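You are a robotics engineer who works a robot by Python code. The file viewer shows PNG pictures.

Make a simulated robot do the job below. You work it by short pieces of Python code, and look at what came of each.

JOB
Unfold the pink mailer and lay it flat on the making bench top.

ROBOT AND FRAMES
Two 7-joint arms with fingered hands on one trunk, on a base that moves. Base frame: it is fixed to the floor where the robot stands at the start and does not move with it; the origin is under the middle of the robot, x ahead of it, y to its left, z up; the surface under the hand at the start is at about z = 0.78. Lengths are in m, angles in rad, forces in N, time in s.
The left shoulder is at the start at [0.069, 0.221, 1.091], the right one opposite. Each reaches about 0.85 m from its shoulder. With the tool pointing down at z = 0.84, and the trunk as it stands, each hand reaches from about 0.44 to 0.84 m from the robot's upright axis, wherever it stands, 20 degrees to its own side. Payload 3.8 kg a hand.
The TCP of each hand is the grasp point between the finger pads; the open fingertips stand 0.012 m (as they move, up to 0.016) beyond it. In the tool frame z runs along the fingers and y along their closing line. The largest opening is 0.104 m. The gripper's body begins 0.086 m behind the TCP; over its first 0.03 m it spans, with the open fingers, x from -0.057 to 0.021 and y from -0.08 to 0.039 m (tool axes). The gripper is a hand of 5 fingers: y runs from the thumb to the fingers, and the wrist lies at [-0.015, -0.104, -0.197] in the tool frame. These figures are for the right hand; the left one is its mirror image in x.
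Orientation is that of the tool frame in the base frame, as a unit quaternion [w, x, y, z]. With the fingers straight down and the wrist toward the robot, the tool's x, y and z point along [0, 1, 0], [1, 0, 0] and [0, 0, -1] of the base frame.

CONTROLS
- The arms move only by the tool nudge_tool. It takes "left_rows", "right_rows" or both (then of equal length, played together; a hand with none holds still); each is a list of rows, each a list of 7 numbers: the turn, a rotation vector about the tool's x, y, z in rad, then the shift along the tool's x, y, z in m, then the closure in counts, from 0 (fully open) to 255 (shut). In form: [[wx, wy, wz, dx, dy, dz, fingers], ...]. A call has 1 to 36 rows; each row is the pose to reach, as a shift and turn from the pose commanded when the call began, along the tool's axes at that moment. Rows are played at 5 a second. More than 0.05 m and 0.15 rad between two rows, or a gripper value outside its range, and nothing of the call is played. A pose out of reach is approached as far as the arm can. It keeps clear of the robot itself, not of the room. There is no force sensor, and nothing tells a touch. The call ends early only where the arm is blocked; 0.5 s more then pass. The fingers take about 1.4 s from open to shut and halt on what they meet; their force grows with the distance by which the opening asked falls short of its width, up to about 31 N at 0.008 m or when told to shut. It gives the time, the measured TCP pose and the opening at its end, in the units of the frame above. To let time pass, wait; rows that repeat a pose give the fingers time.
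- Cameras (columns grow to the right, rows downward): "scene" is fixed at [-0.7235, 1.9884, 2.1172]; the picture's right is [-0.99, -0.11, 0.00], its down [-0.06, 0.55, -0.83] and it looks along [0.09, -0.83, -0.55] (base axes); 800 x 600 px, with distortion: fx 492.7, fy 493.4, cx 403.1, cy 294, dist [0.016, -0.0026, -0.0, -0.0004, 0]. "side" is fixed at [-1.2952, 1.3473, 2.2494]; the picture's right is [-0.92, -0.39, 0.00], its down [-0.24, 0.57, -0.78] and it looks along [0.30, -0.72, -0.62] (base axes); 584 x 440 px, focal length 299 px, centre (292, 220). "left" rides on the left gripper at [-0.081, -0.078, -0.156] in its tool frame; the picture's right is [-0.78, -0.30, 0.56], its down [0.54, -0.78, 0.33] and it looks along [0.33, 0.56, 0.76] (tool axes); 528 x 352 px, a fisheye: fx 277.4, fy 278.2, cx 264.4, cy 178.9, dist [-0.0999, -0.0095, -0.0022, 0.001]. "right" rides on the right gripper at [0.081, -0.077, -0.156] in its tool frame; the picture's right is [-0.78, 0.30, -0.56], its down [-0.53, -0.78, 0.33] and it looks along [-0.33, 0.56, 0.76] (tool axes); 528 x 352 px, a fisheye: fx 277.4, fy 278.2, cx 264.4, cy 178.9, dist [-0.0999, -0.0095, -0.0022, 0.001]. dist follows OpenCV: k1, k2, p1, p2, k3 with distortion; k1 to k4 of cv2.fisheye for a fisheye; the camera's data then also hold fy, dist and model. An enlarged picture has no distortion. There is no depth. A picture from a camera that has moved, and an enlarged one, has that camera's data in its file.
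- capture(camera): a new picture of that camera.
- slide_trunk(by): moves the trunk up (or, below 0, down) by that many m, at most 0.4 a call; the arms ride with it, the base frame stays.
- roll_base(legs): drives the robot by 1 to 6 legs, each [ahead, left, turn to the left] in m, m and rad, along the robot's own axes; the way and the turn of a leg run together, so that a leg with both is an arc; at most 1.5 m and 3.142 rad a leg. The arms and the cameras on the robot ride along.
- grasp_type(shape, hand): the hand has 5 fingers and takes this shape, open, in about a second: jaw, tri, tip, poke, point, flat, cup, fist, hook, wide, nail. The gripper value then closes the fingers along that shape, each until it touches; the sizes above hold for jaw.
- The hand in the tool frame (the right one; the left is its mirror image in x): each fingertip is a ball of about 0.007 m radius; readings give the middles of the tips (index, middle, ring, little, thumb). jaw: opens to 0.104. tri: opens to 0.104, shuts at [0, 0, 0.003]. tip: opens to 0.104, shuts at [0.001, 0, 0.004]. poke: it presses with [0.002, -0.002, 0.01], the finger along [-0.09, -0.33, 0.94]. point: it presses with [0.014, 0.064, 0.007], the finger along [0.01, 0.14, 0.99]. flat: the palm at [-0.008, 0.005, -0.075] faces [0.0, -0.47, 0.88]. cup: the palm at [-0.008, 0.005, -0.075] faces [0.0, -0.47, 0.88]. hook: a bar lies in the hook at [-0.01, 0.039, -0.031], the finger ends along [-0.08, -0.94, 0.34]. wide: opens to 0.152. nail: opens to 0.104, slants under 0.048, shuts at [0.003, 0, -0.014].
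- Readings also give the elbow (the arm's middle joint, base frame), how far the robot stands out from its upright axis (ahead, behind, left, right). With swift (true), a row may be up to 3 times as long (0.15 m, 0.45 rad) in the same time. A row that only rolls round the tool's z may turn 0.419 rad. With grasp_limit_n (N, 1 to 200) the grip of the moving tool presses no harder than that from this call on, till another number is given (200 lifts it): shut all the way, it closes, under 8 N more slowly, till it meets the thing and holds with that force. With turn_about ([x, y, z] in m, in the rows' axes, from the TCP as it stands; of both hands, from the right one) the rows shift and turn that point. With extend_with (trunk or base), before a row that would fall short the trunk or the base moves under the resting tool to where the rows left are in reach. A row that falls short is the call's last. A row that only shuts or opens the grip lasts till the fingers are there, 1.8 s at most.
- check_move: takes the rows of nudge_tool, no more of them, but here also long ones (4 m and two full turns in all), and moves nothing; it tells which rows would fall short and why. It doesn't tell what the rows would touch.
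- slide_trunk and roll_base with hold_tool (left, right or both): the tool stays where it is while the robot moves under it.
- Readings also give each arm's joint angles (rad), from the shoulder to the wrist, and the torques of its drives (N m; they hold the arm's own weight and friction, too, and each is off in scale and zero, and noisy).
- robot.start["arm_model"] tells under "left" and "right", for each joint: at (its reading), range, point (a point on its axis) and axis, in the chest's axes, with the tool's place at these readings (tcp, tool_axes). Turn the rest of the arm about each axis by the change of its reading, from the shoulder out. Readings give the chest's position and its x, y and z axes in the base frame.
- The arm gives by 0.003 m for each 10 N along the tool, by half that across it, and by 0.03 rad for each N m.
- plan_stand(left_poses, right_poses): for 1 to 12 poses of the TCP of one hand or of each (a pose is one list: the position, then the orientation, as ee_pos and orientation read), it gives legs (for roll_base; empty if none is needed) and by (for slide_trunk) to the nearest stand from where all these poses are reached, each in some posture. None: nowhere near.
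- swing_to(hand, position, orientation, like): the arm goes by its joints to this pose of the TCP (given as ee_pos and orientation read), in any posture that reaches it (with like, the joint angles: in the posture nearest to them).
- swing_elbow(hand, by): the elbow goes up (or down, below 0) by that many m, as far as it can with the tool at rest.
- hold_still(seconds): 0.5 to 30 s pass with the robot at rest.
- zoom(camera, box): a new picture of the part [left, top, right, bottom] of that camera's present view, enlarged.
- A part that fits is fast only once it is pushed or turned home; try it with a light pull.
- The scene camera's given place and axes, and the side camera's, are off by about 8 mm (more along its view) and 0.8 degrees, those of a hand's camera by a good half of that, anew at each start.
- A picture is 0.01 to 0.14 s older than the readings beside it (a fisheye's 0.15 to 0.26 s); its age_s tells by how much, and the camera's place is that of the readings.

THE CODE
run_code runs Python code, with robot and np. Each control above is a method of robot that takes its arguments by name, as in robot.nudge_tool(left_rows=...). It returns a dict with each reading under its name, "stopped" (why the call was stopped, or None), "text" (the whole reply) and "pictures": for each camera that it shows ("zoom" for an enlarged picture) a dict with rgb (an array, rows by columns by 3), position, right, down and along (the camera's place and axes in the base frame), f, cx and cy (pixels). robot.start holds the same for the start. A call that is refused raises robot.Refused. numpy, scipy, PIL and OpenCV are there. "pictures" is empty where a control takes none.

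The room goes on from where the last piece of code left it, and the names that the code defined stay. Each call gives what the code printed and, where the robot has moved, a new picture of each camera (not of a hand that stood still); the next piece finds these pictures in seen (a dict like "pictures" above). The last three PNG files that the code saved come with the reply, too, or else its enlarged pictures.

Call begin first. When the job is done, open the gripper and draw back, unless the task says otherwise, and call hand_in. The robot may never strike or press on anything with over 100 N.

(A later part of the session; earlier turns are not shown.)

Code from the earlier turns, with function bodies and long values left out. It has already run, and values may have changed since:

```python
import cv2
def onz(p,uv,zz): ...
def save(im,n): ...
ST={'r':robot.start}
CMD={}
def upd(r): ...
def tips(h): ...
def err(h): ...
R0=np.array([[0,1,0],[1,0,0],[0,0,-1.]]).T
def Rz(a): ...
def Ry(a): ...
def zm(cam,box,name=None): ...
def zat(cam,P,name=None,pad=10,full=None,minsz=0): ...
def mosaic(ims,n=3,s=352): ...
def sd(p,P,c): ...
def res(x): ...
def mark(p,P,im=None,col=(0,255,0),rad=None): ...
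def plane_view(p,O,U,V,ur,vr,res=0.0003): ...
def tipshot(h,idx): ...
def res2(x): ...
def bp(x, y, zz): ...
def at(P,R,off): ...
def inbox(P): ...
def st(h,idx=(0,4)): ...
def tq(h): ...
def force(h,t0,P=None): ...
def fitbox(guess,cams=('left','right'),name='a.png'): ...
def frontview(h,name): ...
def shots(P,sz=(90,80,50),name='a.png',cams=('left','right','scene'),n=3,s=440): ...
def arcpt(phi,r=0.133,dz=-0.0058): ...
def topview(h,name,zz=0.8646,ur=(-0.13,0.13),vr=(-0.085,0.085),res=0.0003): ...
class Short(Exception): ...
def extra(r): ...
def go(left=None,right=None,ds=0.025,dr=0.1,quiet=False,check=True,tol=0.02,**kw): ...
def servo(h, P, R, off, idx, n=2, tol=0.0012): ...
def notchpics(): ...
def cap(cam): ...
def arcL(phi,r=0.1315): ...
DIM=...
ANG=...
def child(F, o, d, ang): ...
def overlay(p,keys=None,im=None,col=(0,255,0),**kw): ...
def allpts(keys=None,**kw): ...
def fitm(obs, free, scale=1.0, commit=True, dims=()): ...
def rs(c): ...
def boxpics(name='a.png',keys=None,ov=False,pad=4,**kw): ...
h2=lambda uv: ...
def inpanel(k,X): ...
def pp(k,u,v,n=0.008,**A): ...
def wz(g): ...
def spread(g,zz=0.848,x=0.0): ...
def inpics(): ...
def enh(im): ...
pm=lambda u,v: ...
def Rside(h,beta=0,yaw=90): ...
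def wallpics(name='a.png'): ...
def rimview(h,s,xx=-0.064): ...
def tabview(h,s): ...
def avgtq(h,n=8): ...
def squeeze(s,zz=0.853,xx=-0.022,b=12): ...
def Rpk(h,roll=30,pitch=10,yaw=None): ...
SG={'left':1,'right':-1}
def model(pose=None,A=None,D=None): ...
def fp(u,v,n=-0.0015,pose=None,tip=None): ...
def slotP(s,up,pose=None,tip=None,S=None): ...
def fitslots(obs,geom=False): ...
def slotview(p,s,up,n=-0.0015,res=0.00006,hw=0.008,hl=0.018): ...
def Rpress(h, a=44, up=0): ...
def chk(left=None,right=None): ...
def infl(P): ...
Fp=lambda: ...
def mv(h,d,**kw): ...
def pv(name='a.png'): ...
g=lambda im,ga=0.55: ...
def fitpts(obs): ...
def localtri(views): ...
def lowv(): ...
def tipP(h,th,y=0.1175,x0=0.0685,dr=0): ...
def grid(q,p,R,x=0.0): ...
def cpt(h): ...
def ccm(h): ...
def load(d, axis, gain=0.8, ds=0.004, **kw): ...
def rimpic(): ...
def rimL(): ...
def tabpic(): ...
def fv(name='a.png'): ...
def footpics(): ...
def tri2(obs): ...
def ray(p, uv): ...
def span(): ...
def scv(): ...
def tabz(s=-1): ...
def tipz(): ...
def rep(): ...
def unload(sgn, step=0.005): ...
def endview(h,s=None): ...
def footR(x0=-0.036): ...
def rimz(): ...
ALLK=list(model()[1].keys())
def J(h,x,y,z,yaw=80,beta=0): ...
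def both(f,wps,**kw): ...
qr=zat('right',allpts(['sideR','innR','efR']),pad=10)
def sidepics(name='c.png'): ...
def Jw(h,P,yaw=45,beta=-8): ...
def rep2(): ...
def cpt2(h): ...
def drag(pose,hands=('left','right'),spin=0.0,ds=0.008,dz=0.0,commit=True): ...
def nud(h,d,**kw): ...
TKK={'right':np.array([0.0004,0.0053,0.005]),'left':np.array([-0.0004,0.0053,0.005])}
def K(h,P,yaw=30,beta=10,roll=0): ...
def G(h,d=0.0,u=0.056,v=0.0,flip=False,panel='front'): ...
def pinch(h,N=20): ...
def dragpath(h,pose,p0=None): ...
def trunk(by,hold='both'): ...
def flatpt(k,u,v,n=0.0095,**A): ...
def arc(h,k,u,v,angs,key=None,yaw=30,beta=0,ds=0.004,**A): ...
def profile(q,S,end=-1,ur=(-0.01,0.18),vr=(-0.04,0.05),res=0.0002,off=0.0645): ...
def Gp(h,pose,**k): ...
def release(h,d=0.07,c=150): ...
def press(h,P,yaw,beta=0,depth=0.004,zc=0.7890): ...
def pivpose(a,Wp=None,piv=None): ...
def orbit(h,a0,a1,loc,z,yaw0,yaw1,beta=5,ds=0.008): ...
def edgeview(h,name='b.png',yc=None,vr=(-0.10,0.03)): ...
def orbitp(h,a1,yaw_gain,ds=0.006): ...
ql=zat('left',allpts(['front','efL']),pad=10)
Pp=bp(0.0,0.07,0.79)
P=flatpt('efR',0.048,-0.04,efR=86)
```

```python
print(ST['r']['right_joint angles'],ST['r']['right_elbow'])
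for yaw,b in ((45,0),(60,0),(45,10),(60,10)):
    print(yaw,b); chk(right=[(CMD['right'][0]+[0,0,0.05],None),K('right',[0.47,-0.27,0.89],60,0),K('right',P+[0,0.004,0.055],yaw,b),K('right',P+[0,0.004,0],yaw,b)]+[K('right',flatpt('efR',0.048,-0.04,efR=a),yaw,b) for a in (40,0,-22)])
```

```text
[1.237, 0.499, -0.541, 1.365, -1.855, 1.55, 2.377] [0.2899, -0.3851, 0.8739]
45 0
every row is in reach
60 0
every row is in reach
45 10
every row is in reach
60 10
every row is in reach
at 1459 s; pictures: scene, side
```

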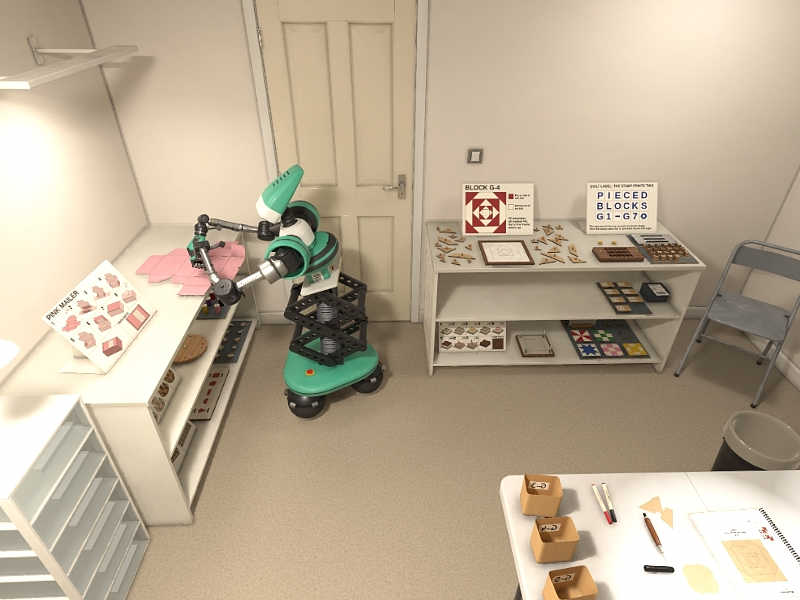

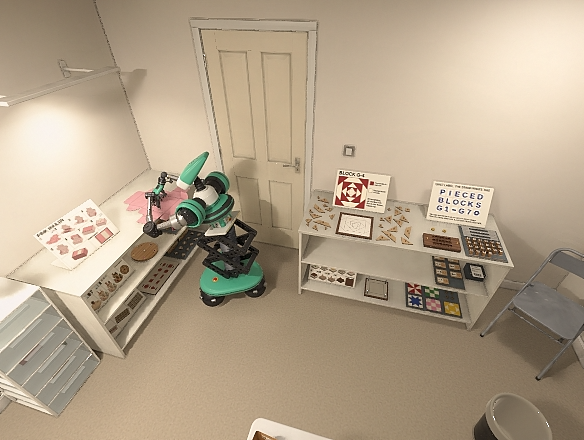

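```python
nud('left',[0,0,-0.0015])
go(right=[(CMD['right'][0]+[0,0,0.05],None),K('right',[0.47,-0.27,0.89],60,0),K('right',P+[0,0.004,0.055],52,0),K('right',P+[0,0.004,0],52,0)],ds=0.015)
arc('right','efR',0.048,-0.04,[70,55,40,25,10,0,-11,-22],yaw=52,ds=0.006); upd(robot.hold_still(seconds=2))
arc('right','efR',0.048,-0.04,[-8,5,20],yaw=52,ds=0.006); ANG['efR']=0
go(right=[K('right',[0.38,-0.38,0.85],55,0),K('right',[0.40,-0.40,0.89],55,0)],ds=0.015,quiet=True)
qr=zat('right',allpts(['front','efR','sideR']),pad=10); save(overlay(qr),'a.png')
p=boxpics('b.png',keys=ALLK,ov=True); print(ST['r']['stands out'],ST['r']['right_elbow'])
```

```text
right p [ 0.3721 -0.2918  0.8339] err [-0.9 -0.2  0.9] [0.  0.  0.1] w 0.0002
[0.643, 0.391, 0.391, 0.551] [0.1659, -0.536, 0.8947]
at 1477 s; pictures: scene, right, side, a.png, b.png
```

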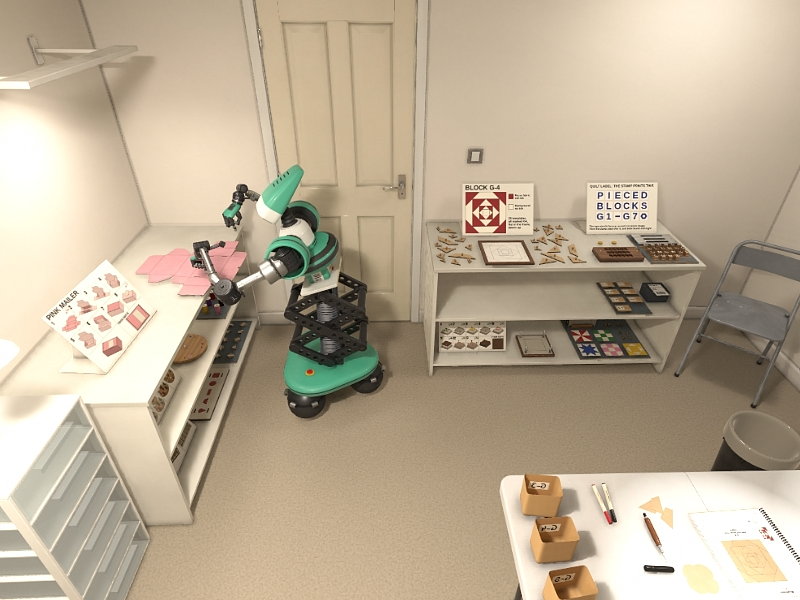

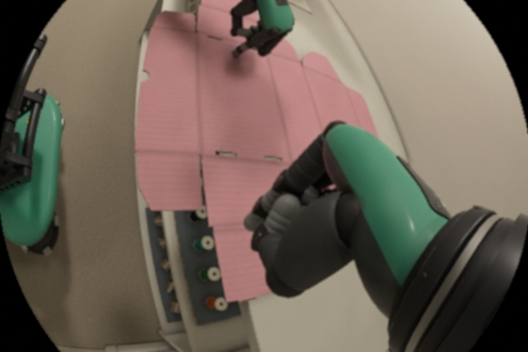

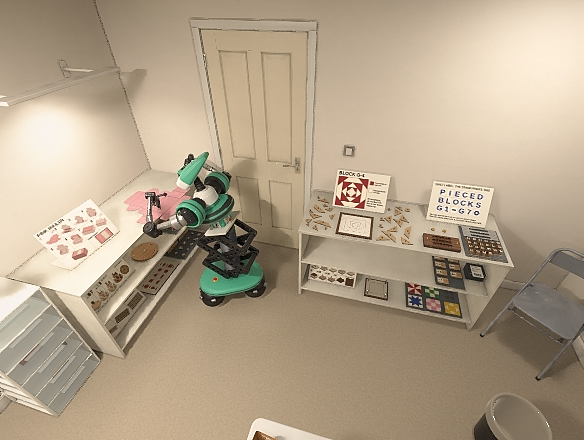

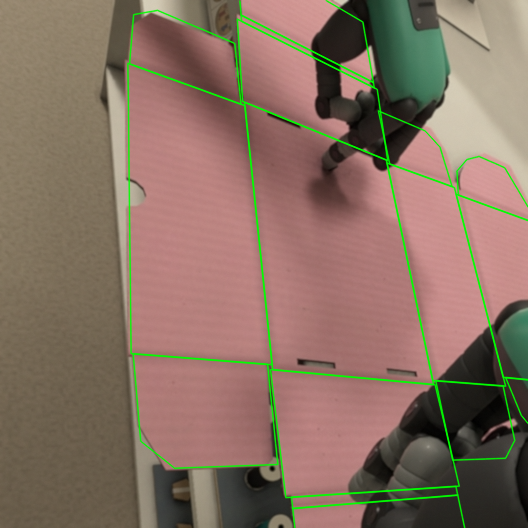

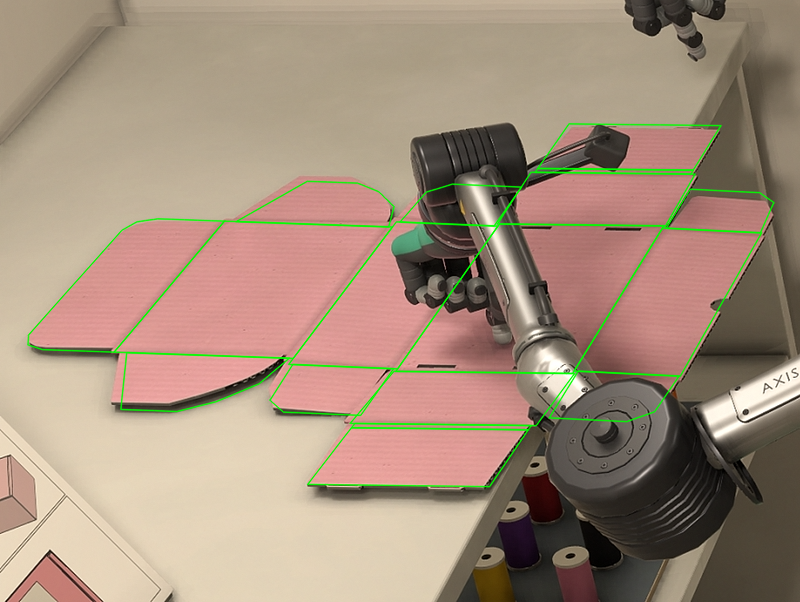

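```python
go(left=[(CMD['left'][0]+[0,0,0.04],None),K('left',[0.40,0.10,0.90],50,0),K('left',[0.36,0.16,0.90],50,0)],ds=0.015,quiet=True)
upd(robot.hold_still(seconds=1))
p=boxpics('b.png')
z1=zat('scene',allpts(['efL','sideL','innL']),pad=3); save(z1['rgb'],'a.png')
ql=zat('left',allpts(['efL','sideL','innL']),pad=8); save(overlay(ql),'c.png')
```

```text
at 1484 s; pictures: scene, left, side, b.png, a.png, c.png
```

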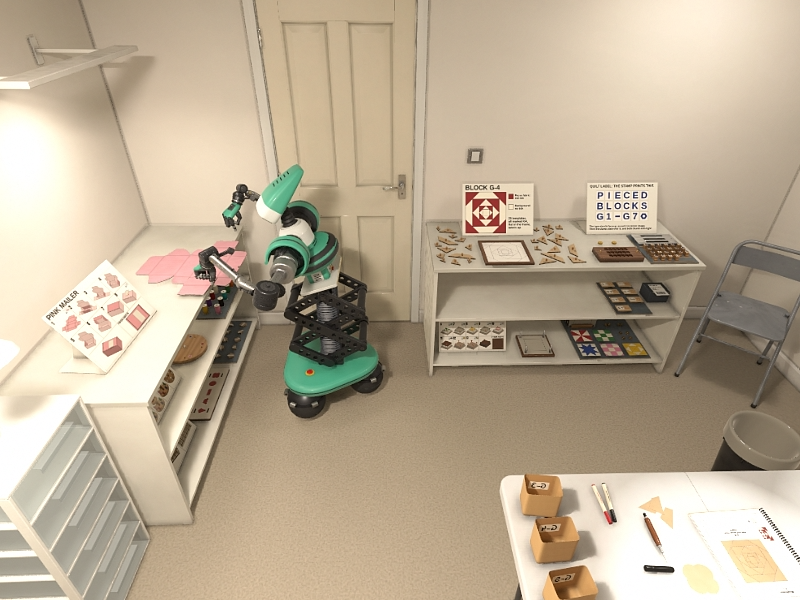

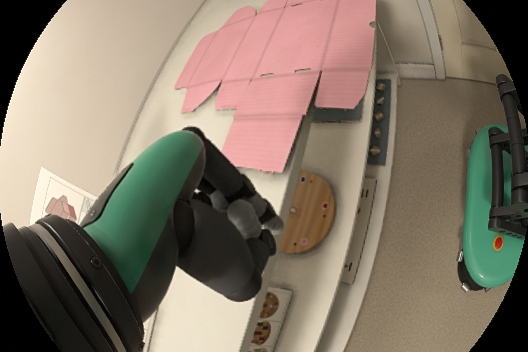

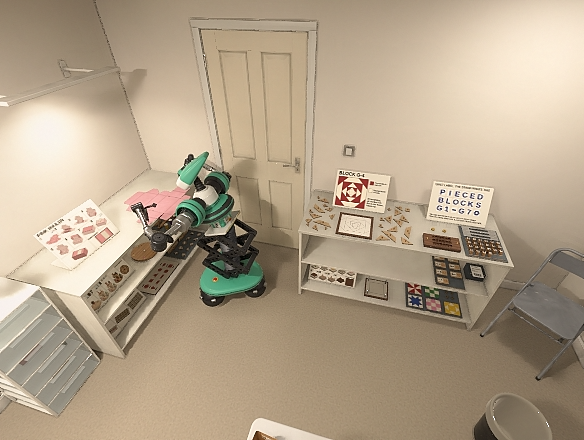

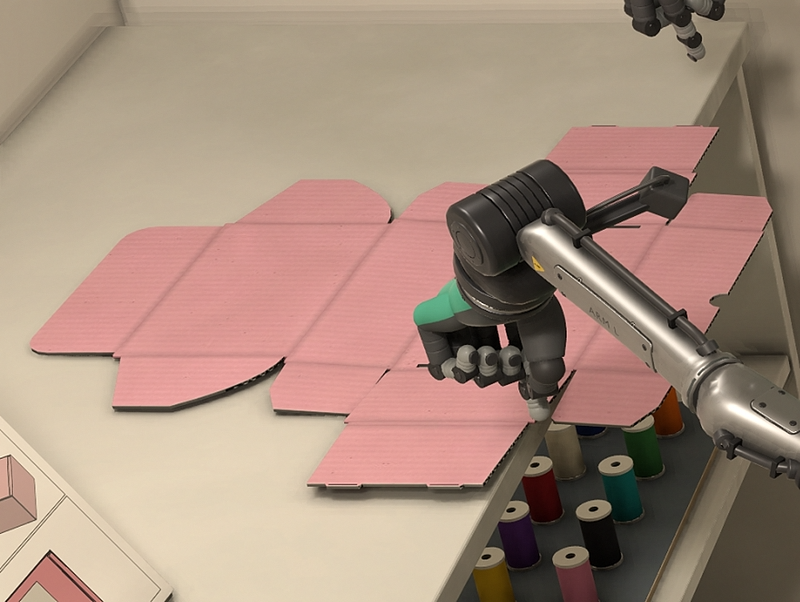

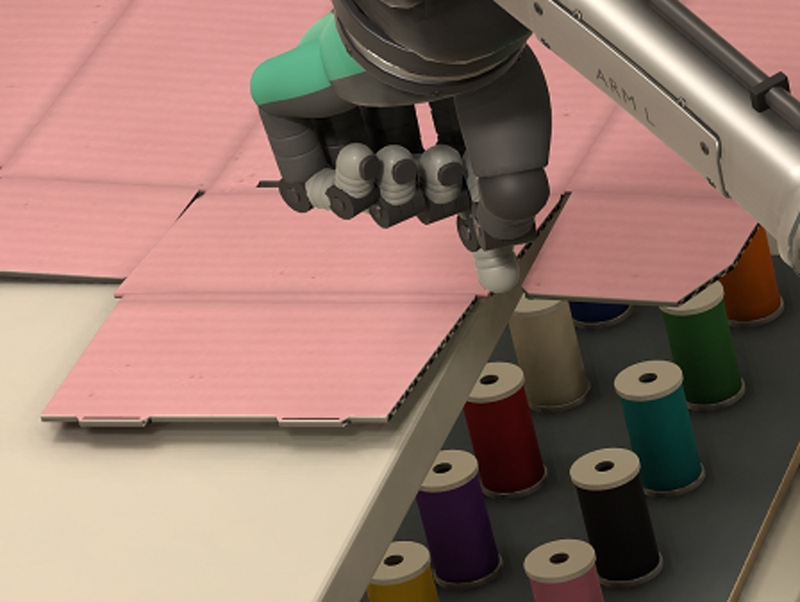

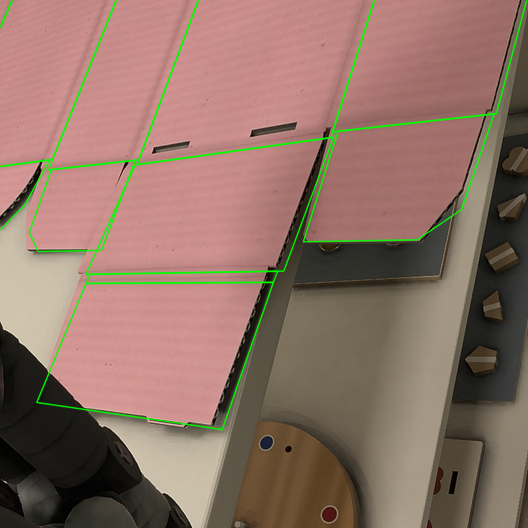

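```python
def Kp(h,P,yaw=75,tilt=15): return at(P,Ry(-tilt)@Rz(-SG[h]*yaw)@R0,TKK[h])
DIM['Hf']=0.082
PE={h:bp(-0.149-0.017,SG[h]*0.07,0.771) for h in SG}; print(PE)
W={h:[Kp(h,PE[h]+[0,SG[h]*0.05,0.09]),Kp(h,PE[h]+[0,0,0.04]),Kp(h,PE[h])] for h in SG}
chk(left=W['left']+[Kp('left',PE['left']+[0.08,0,0.01])],right=W['right']+[Kp('right',PE['right']+[0.08,0,0.01])])
```

```text
{'left': array([ 0.327 , -0.1159,  0.771 ]), 'right': array([ 0.3206, -0.2558,  0.771 ])}
every row is in reach
at 1484 s; pictures: scene, side
```

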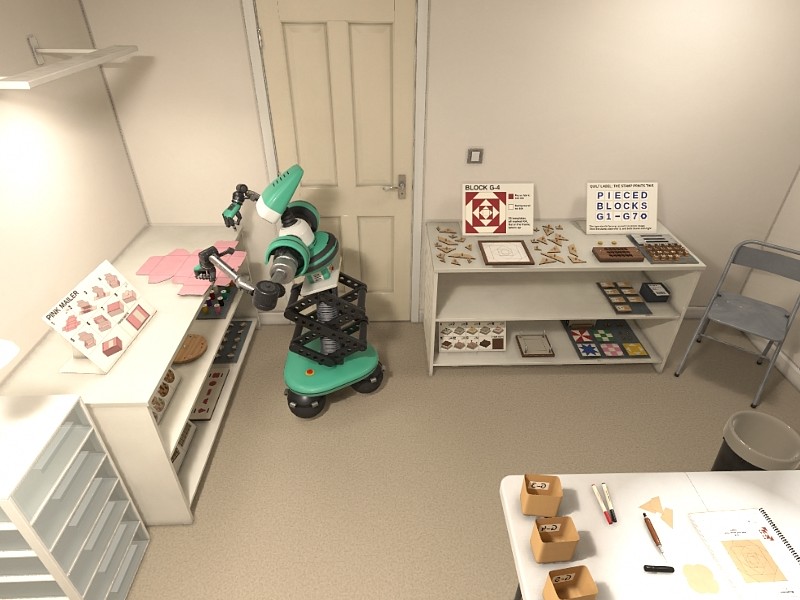

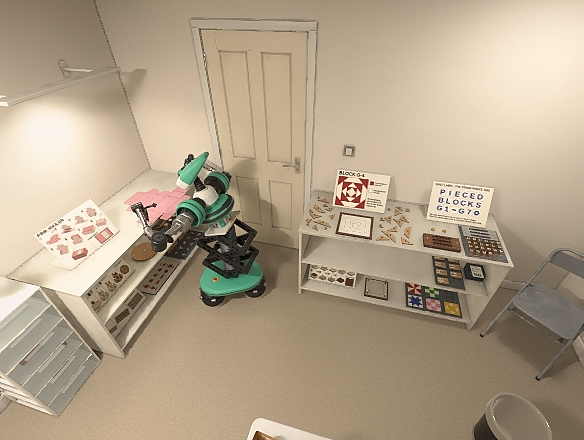

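```python
go(**W,ds=0.015)
print(tips('left')[0],tips('right')[0],ST['r']['stands out'])
ims=[]
for c in ('left','right'):
    for h in ('left','right'):
        try: ims.append(zat(c,[PE[h]+[0.008,0,0.008]],minsz=80)['rgb'])
        except Exception as e: print(e)
save(mosaic(ims,4,380),'a.png')
p=boxpics('b.png')
```

```text
left p [ 0.3248 -0.1119  0.7755] err [ 0.1 -1.2 -0.1] [ 0.  -0.1  0.1] w 0.0001
right p [ 0.3176 -0.2624  0.7758] err [-0.8 -1.4  0.2] [0.2 0.1 0.1] w 0.0002
[ 0.3236 -0.1135  0.7722] [ 0.3155 -0.2614  0.7727] [0.462, 0.391, 0.444, 0.509]
at 1490 s; pictures: scene, right, left, side, a.png, b.png
```

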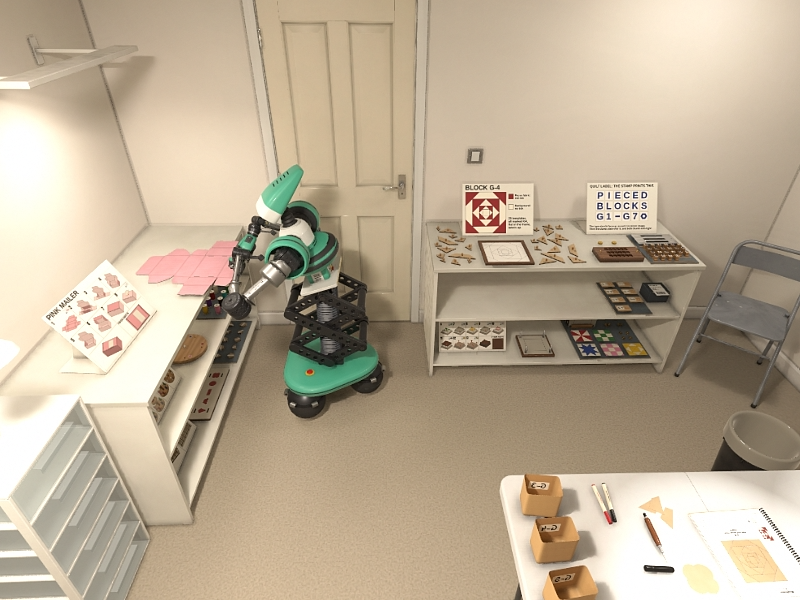

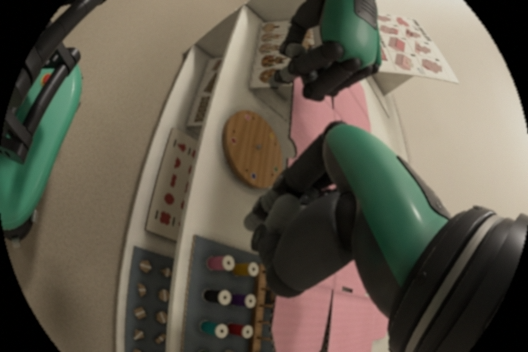

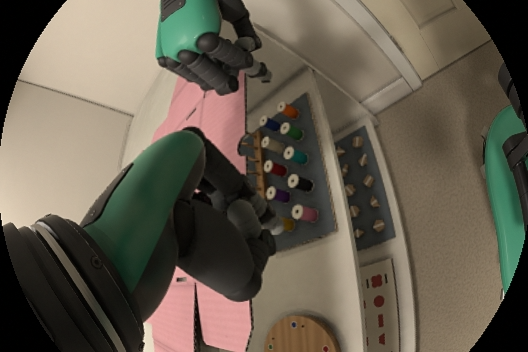

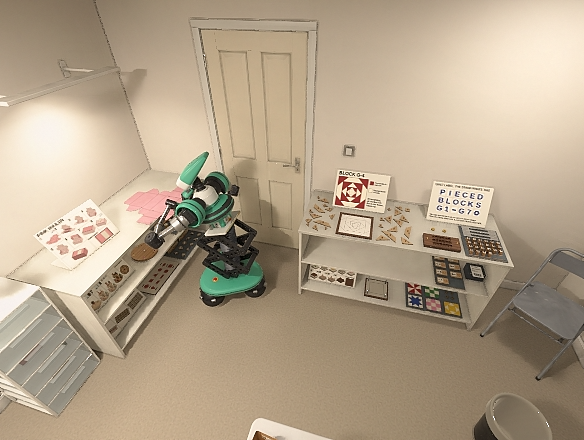

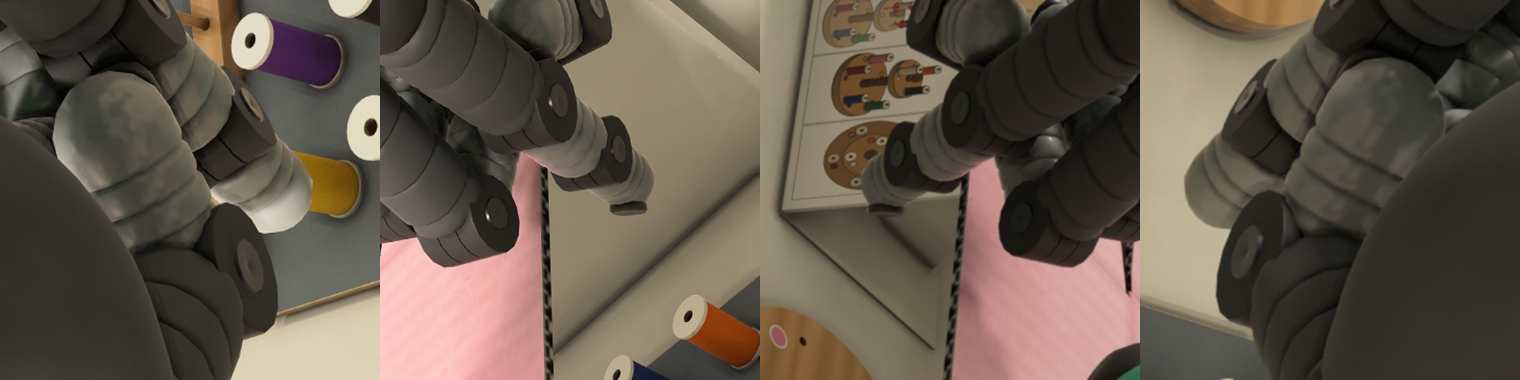

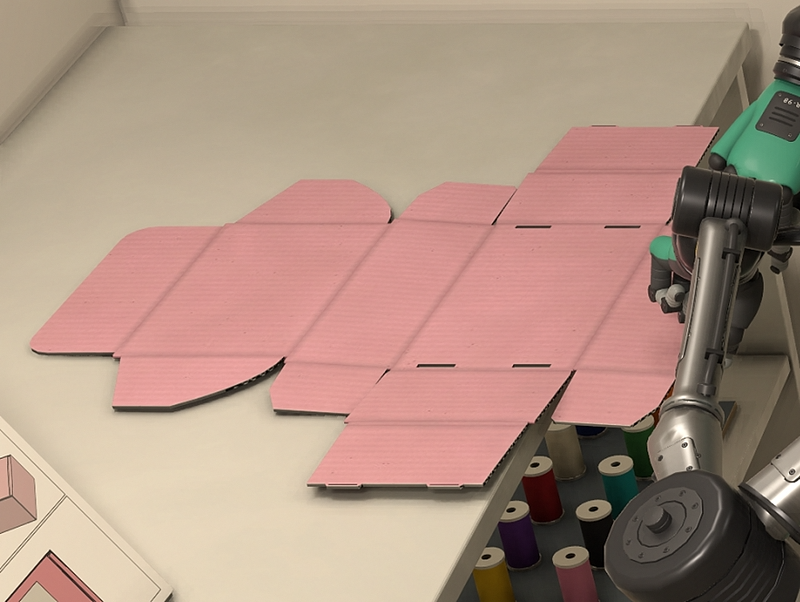

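```python
def frontview(zz=0.7795,name='a.png',xc=0.345):
    ims=[]
    for c in ('left','right'):
        q=zat(c,[[xc+u,-0.187+v,zz] for u in(-0.03,0.03) for v in (-0.17,0.17)],pad=2)
        ims.append(plane_view(q,[xc,-0.187,zz],[0,-1,0],[1,0,0],(-0.18,0.18),(-0.03,0.03),res=0.0003))
    save(np.vstack(ims),name)
frontview()
```

```text
at 1490 s; pictures: a.png
```

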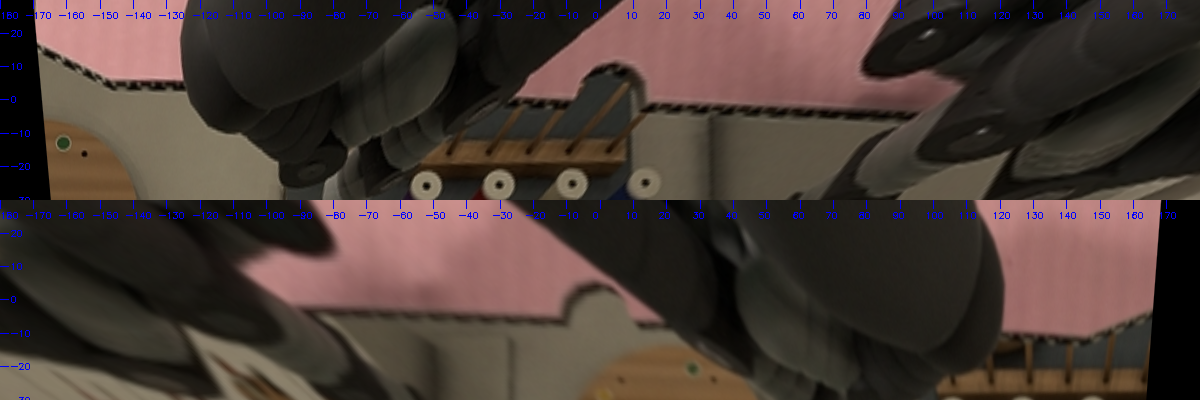

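```python
def nud2(dl,dr,**kw): go(left=[(CMD['left'][0]+np.array(dl,float),None)],right=[(CMD['right'][0]+np.array(dr,float),None)],quiet=True,check=False,**kw)
ZB=[150,235,260,305]
def zs(): cap('scene'); return zm('scene',ZB)
s0=zs()
nud2([0.012,0,0],[0.0145,0,0],ds=0.003); s1=zs(); print(tips('left')[0],tips('right')[0])
def shift(a,b,box):
    x0,y0,x1,y1=box; f=lambda q: cv2.cvtColor(q['rgb'][y0:y1,x0:x1],cv2.COLOR_RGB2LAB)[...,1].astype(np.float32)
    return np.round(cv2.phaseCorrelate(f(a),f(b))[0],1)
save(np.vstack([s0['rgb'],s1['rgb']]),'a.png'); print(s0['rgb'].shape)
print(shift(s0,s1,(0,100,330,480)))
```

```text
[ 0.3353 -0.111   0.7719] [ 0.3307 -0.2612  0.7723]
(602, 800, 3)
[ 0. -0.]
at 1492 s; pictures: scene, right, left, side, a.png
```

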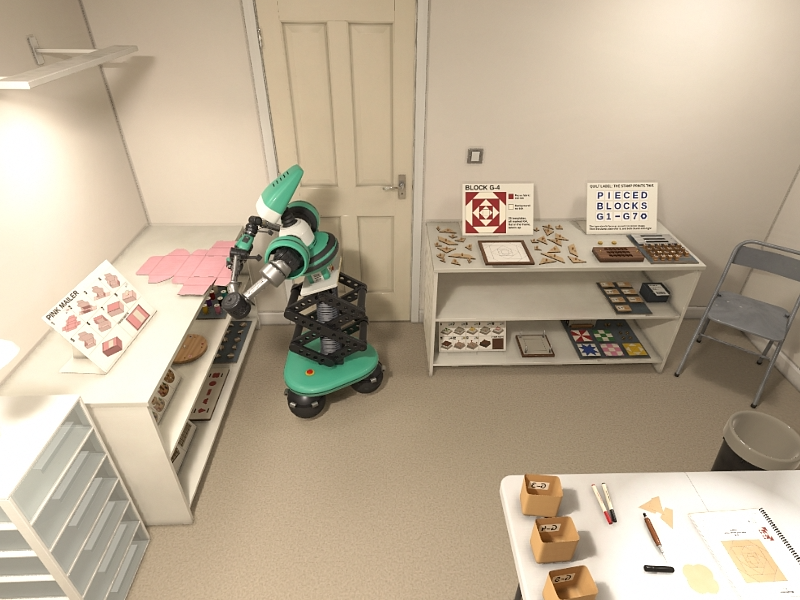

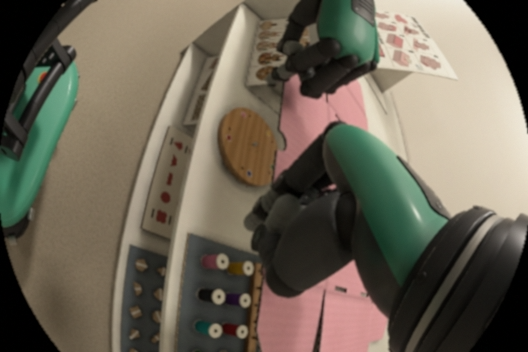

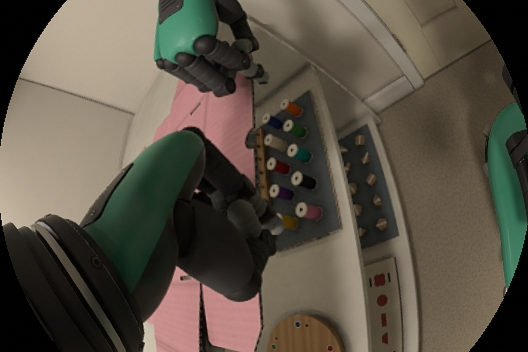

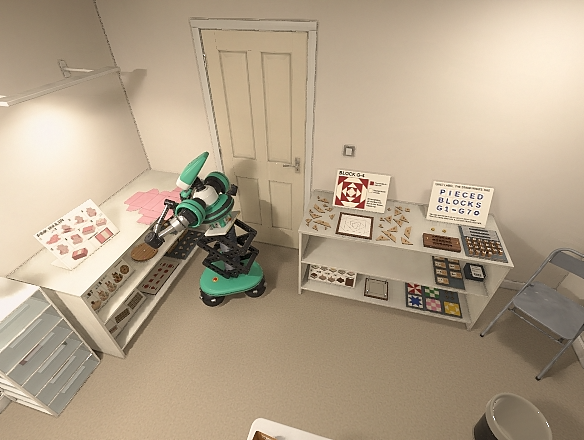

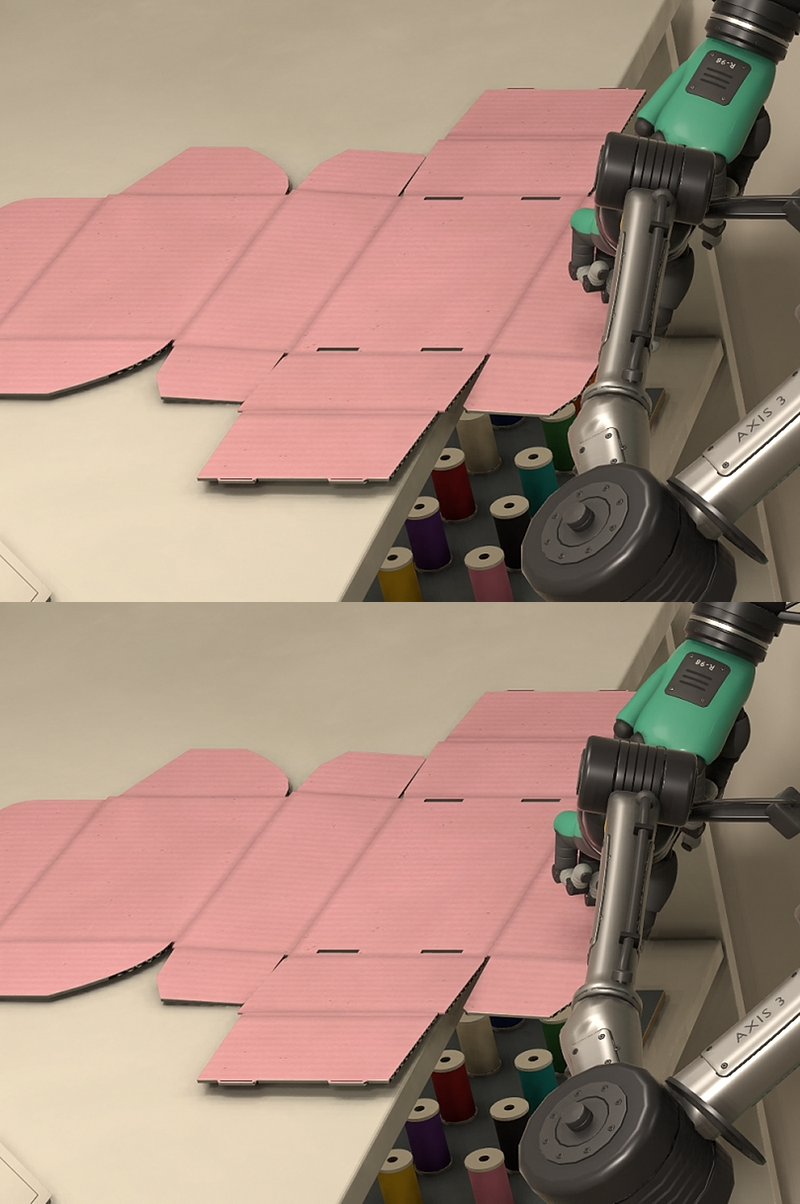

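```python
for i in range(5):
    nud2([0.002,0,0],[0.002,0,0]); s1=zs()
    a=shift(s0,s1,(0,100,330,480)); b=shift(s0,s1,(180,400,440,510)); c=shift(s0,s1,(400,60,560,170)); print(i,a,b,c,tips('left')[0],tips('right')[0])
    if abs(a[0])>1.2: break
save(s1['rgb'],'a.png')
```

```text
0 [-0.1  0. ] [0. 0.] [-0.5 -0.1] [ 0.337  -0.1141  0.7741] [ 0.3316 -0.2637  0.7717]
1 [-0.2 -0.1] [-0.2 -0.1] [-0.1 -0. ] [ 0.3384 -0.1134  0.7726] [ 0.3347 -0.2623  0.7721]
2 [-0.1 -0.1] [-0.2 -0.1] [ 0.  -0.1] [ 0.341  -0.1135  0.7738] [ 0.3363 -0.2611  0.7729]
3 [ 0.  -0.1] [0. 0.] [-0.1  0.1] [ 0.3438 -0.1128  0.7734] [ 0.3373 -0.2613  0.7713]
4 [-0. -0.] [0. 0.] [0.1 1. ] [ 0.3459 -0.1114  0.773 ] [ 0.3399 -0.2603  0.7723]
at 1498 s; pictures: scene, right, left, side, a.png
```

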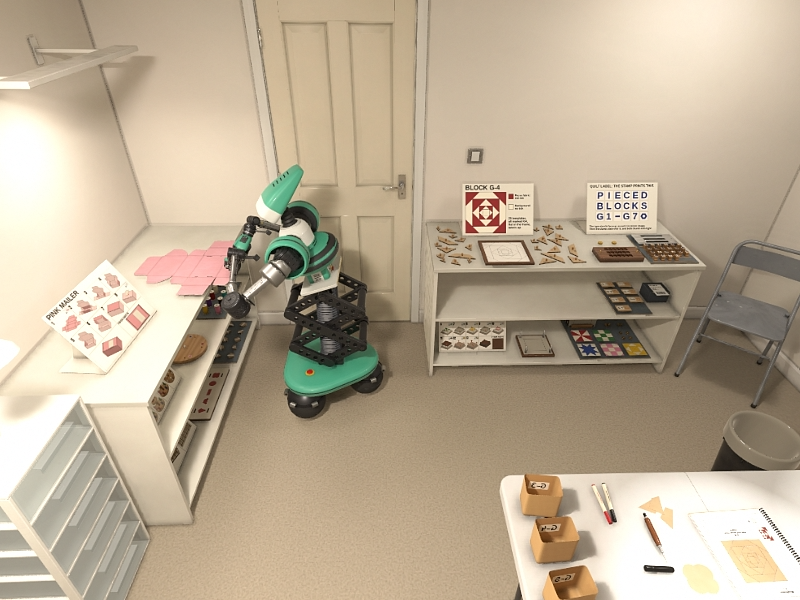

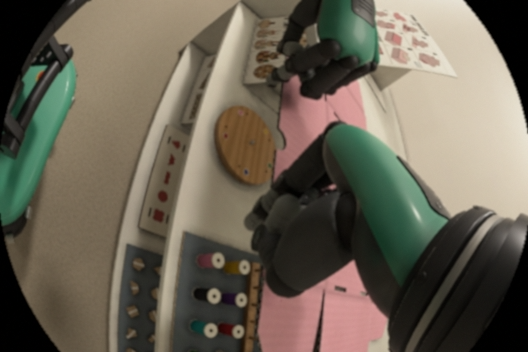

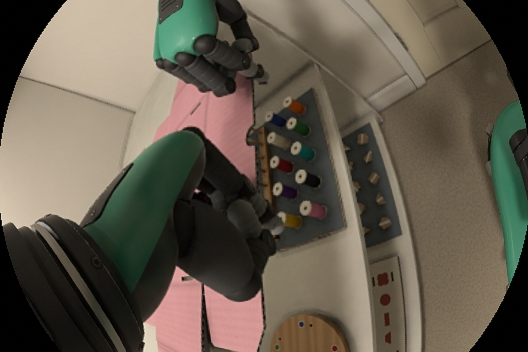

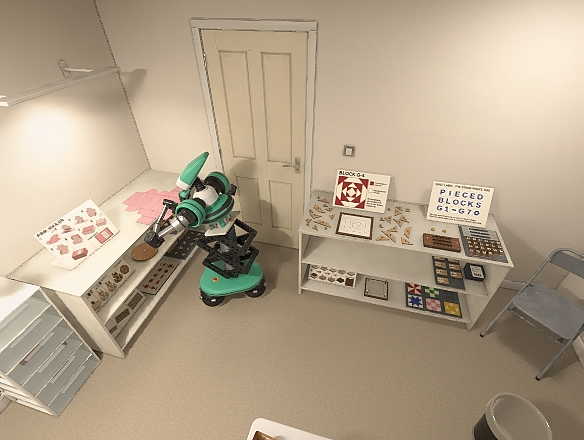

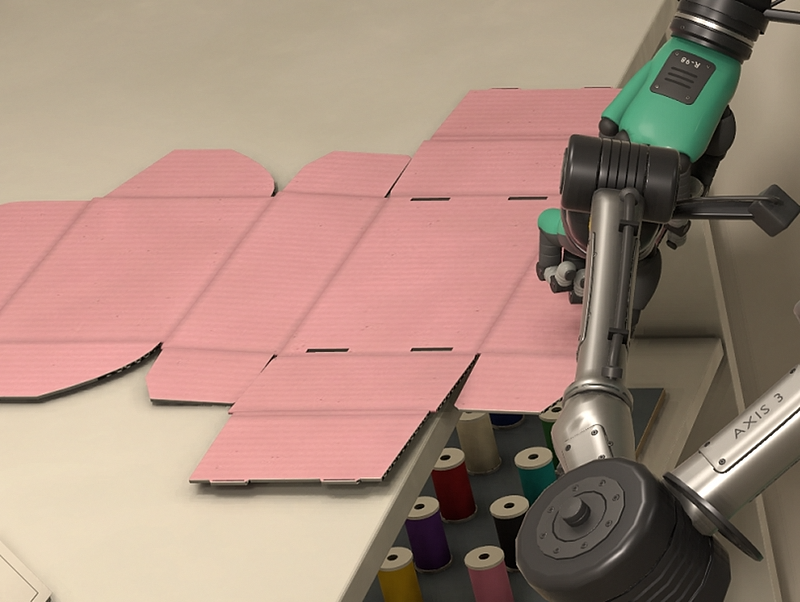

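```python
e0=zm('scene',[205,275,229,293])
nud2([0.003,0,0.008],[0.003,0,0.008],ds=0.002); s2=zs()
e1=zm('scene',[205,275,229,293])
save(np.hstack([cv2.resize(e0['rgb'],(600,450)),cv2.resize(e1['rgb'],(600,450))]),'a.png'); save(s2['rgb'],'b.png')
```

```text
at 1500 s; pictures: scene, right, left, side, a.png, b.png
```

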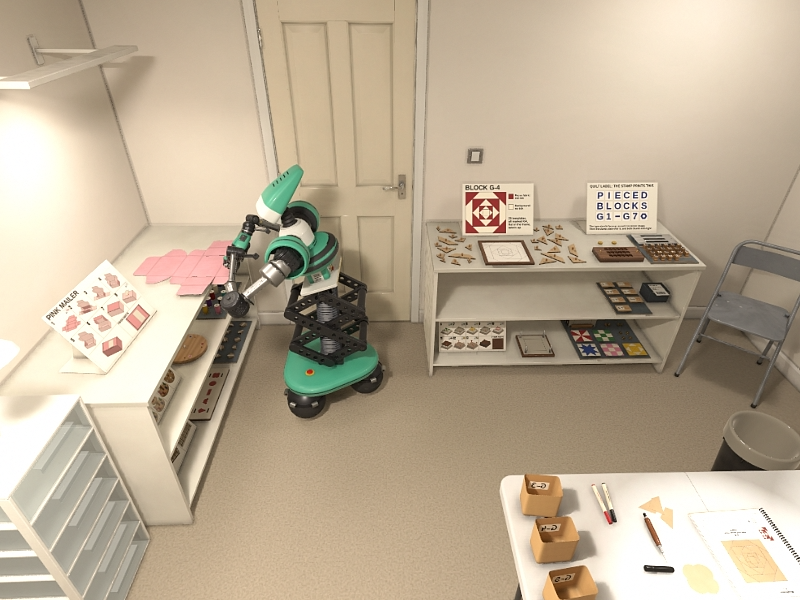

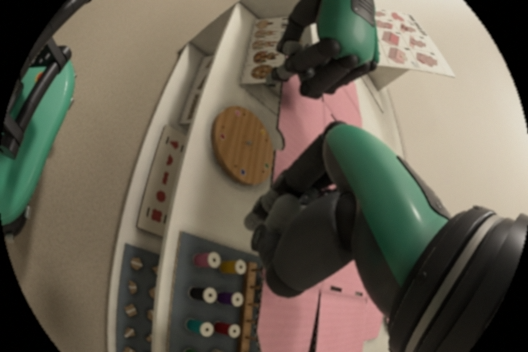

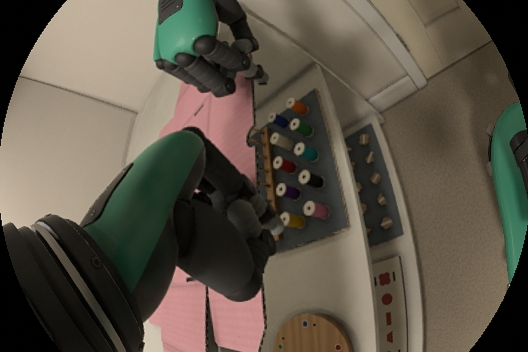

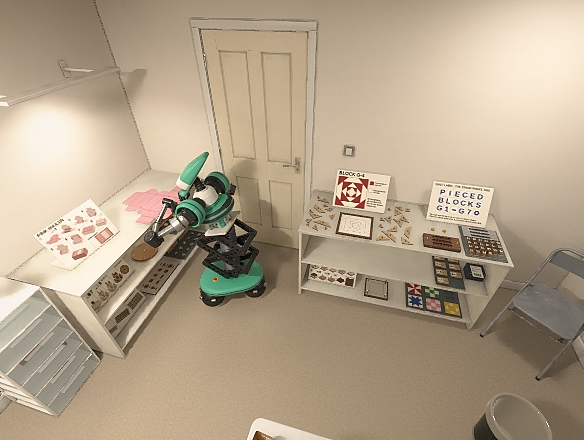

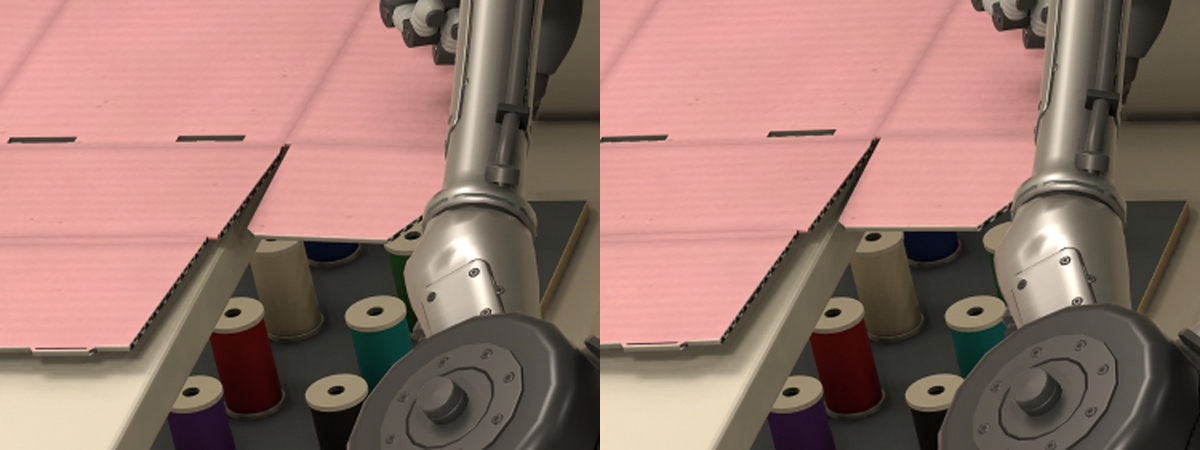

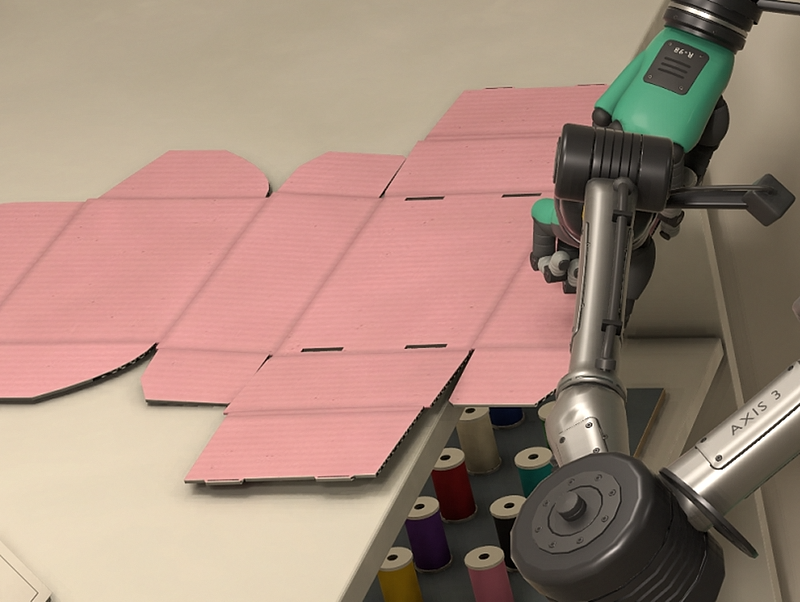

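```python
T0={h:tq(h) for h in SG}
nud2([0.004,0,0.003],[0.004,0,0.003],ds=0.002)
for i in range(3):
    nud2([0.008,0,0],[0.009,0,0],ds=0.002)
    F={h:force(h,T0[h],tips(h)[0]) for h in SG}; print({h:F[h].round(1) for h in SG},err('left')[0].round(1),err('right')[0].round(1))
    if min(F[h][0] for h in SG)<-4: break
s3=zs(); save(s3['rgb'],'b.png')
```

```text
{'left': array([-0.4, -0.3, -0.3]), 'right': array([ 1.4,  1.6, -3.3])} [ 0.1 -0.4  0.5] [-0.6 -0.1  0.2]
{'left': array([ 0.2, -0.3, -0.9]), 'right': array([ 0.1,  1.5, -2.4])} [-0.7 -0.2  1.3] [ 0.1 -0.4 -1.1]
{'left': array([ 0.1, -0.2, -1.2]), 'right': array([ 0.5,  1. , -2.4])} [ 0.3 -0.8  0.8] [ 0.5 -2.2  0.2]
at 1506 s; pictures: scene, right, left, side, b.png
```

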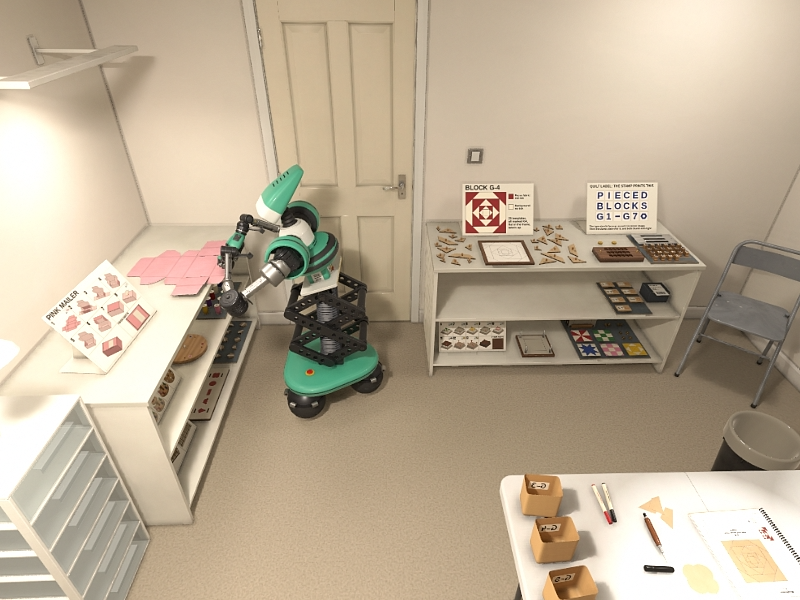

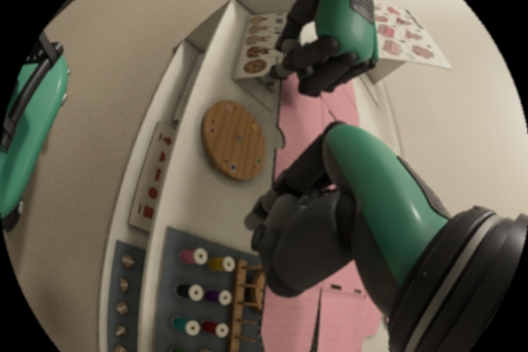

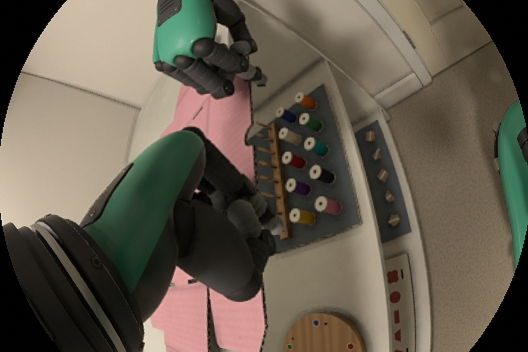

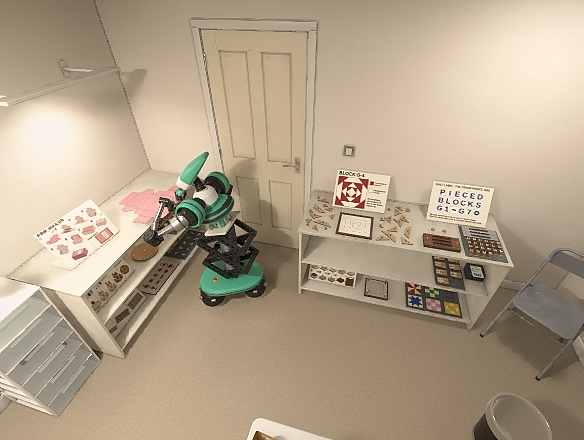

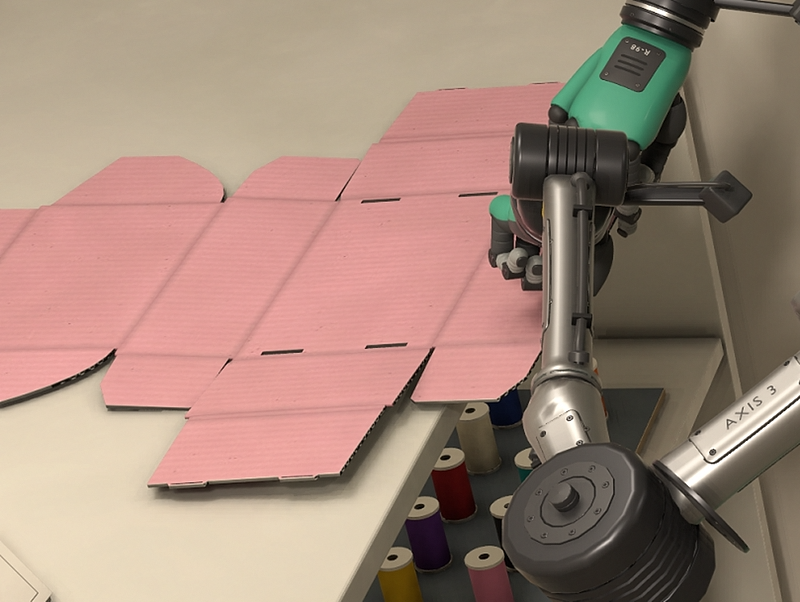

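```python
print([onz(p,uv,0.78).round(3) for uv in ((98,29),(2,136),(745,28),(440,598))])
nud2([0.02,0,0.0075],[0.02,0,0.0075],ds=0.003); print(tips('left')[0],tips('right')[0])
nud2([0.025,0,0],[0.025,0,0],ds=0.004); print(tips('left')[0],tips('right')[0])
ZB=[100,225,250,310]
s3=zs(); save(s3['rgb'],'b.png')
shots([tips('left')[0],tips('right')[0]],sz=(150,150,50))
```

```text
[array([ 1.018, -0.676,  0.78 ]), array([ 1.018, -0.472,  0.78 ]), array([ 0.438, -0.665,  0.78 ]), array([0.437, 0.209, 0.78 ])]
[ 0.3963 -0.1123  0.7923] [ 0.3941 -0.2599  0.7921]
[ 0.4216 -0.1121  0.7912] [ 0.4202 -0.2608  0.7907]
at 1510 s; pictures: scene, right, left, side, b.png, a.png
```

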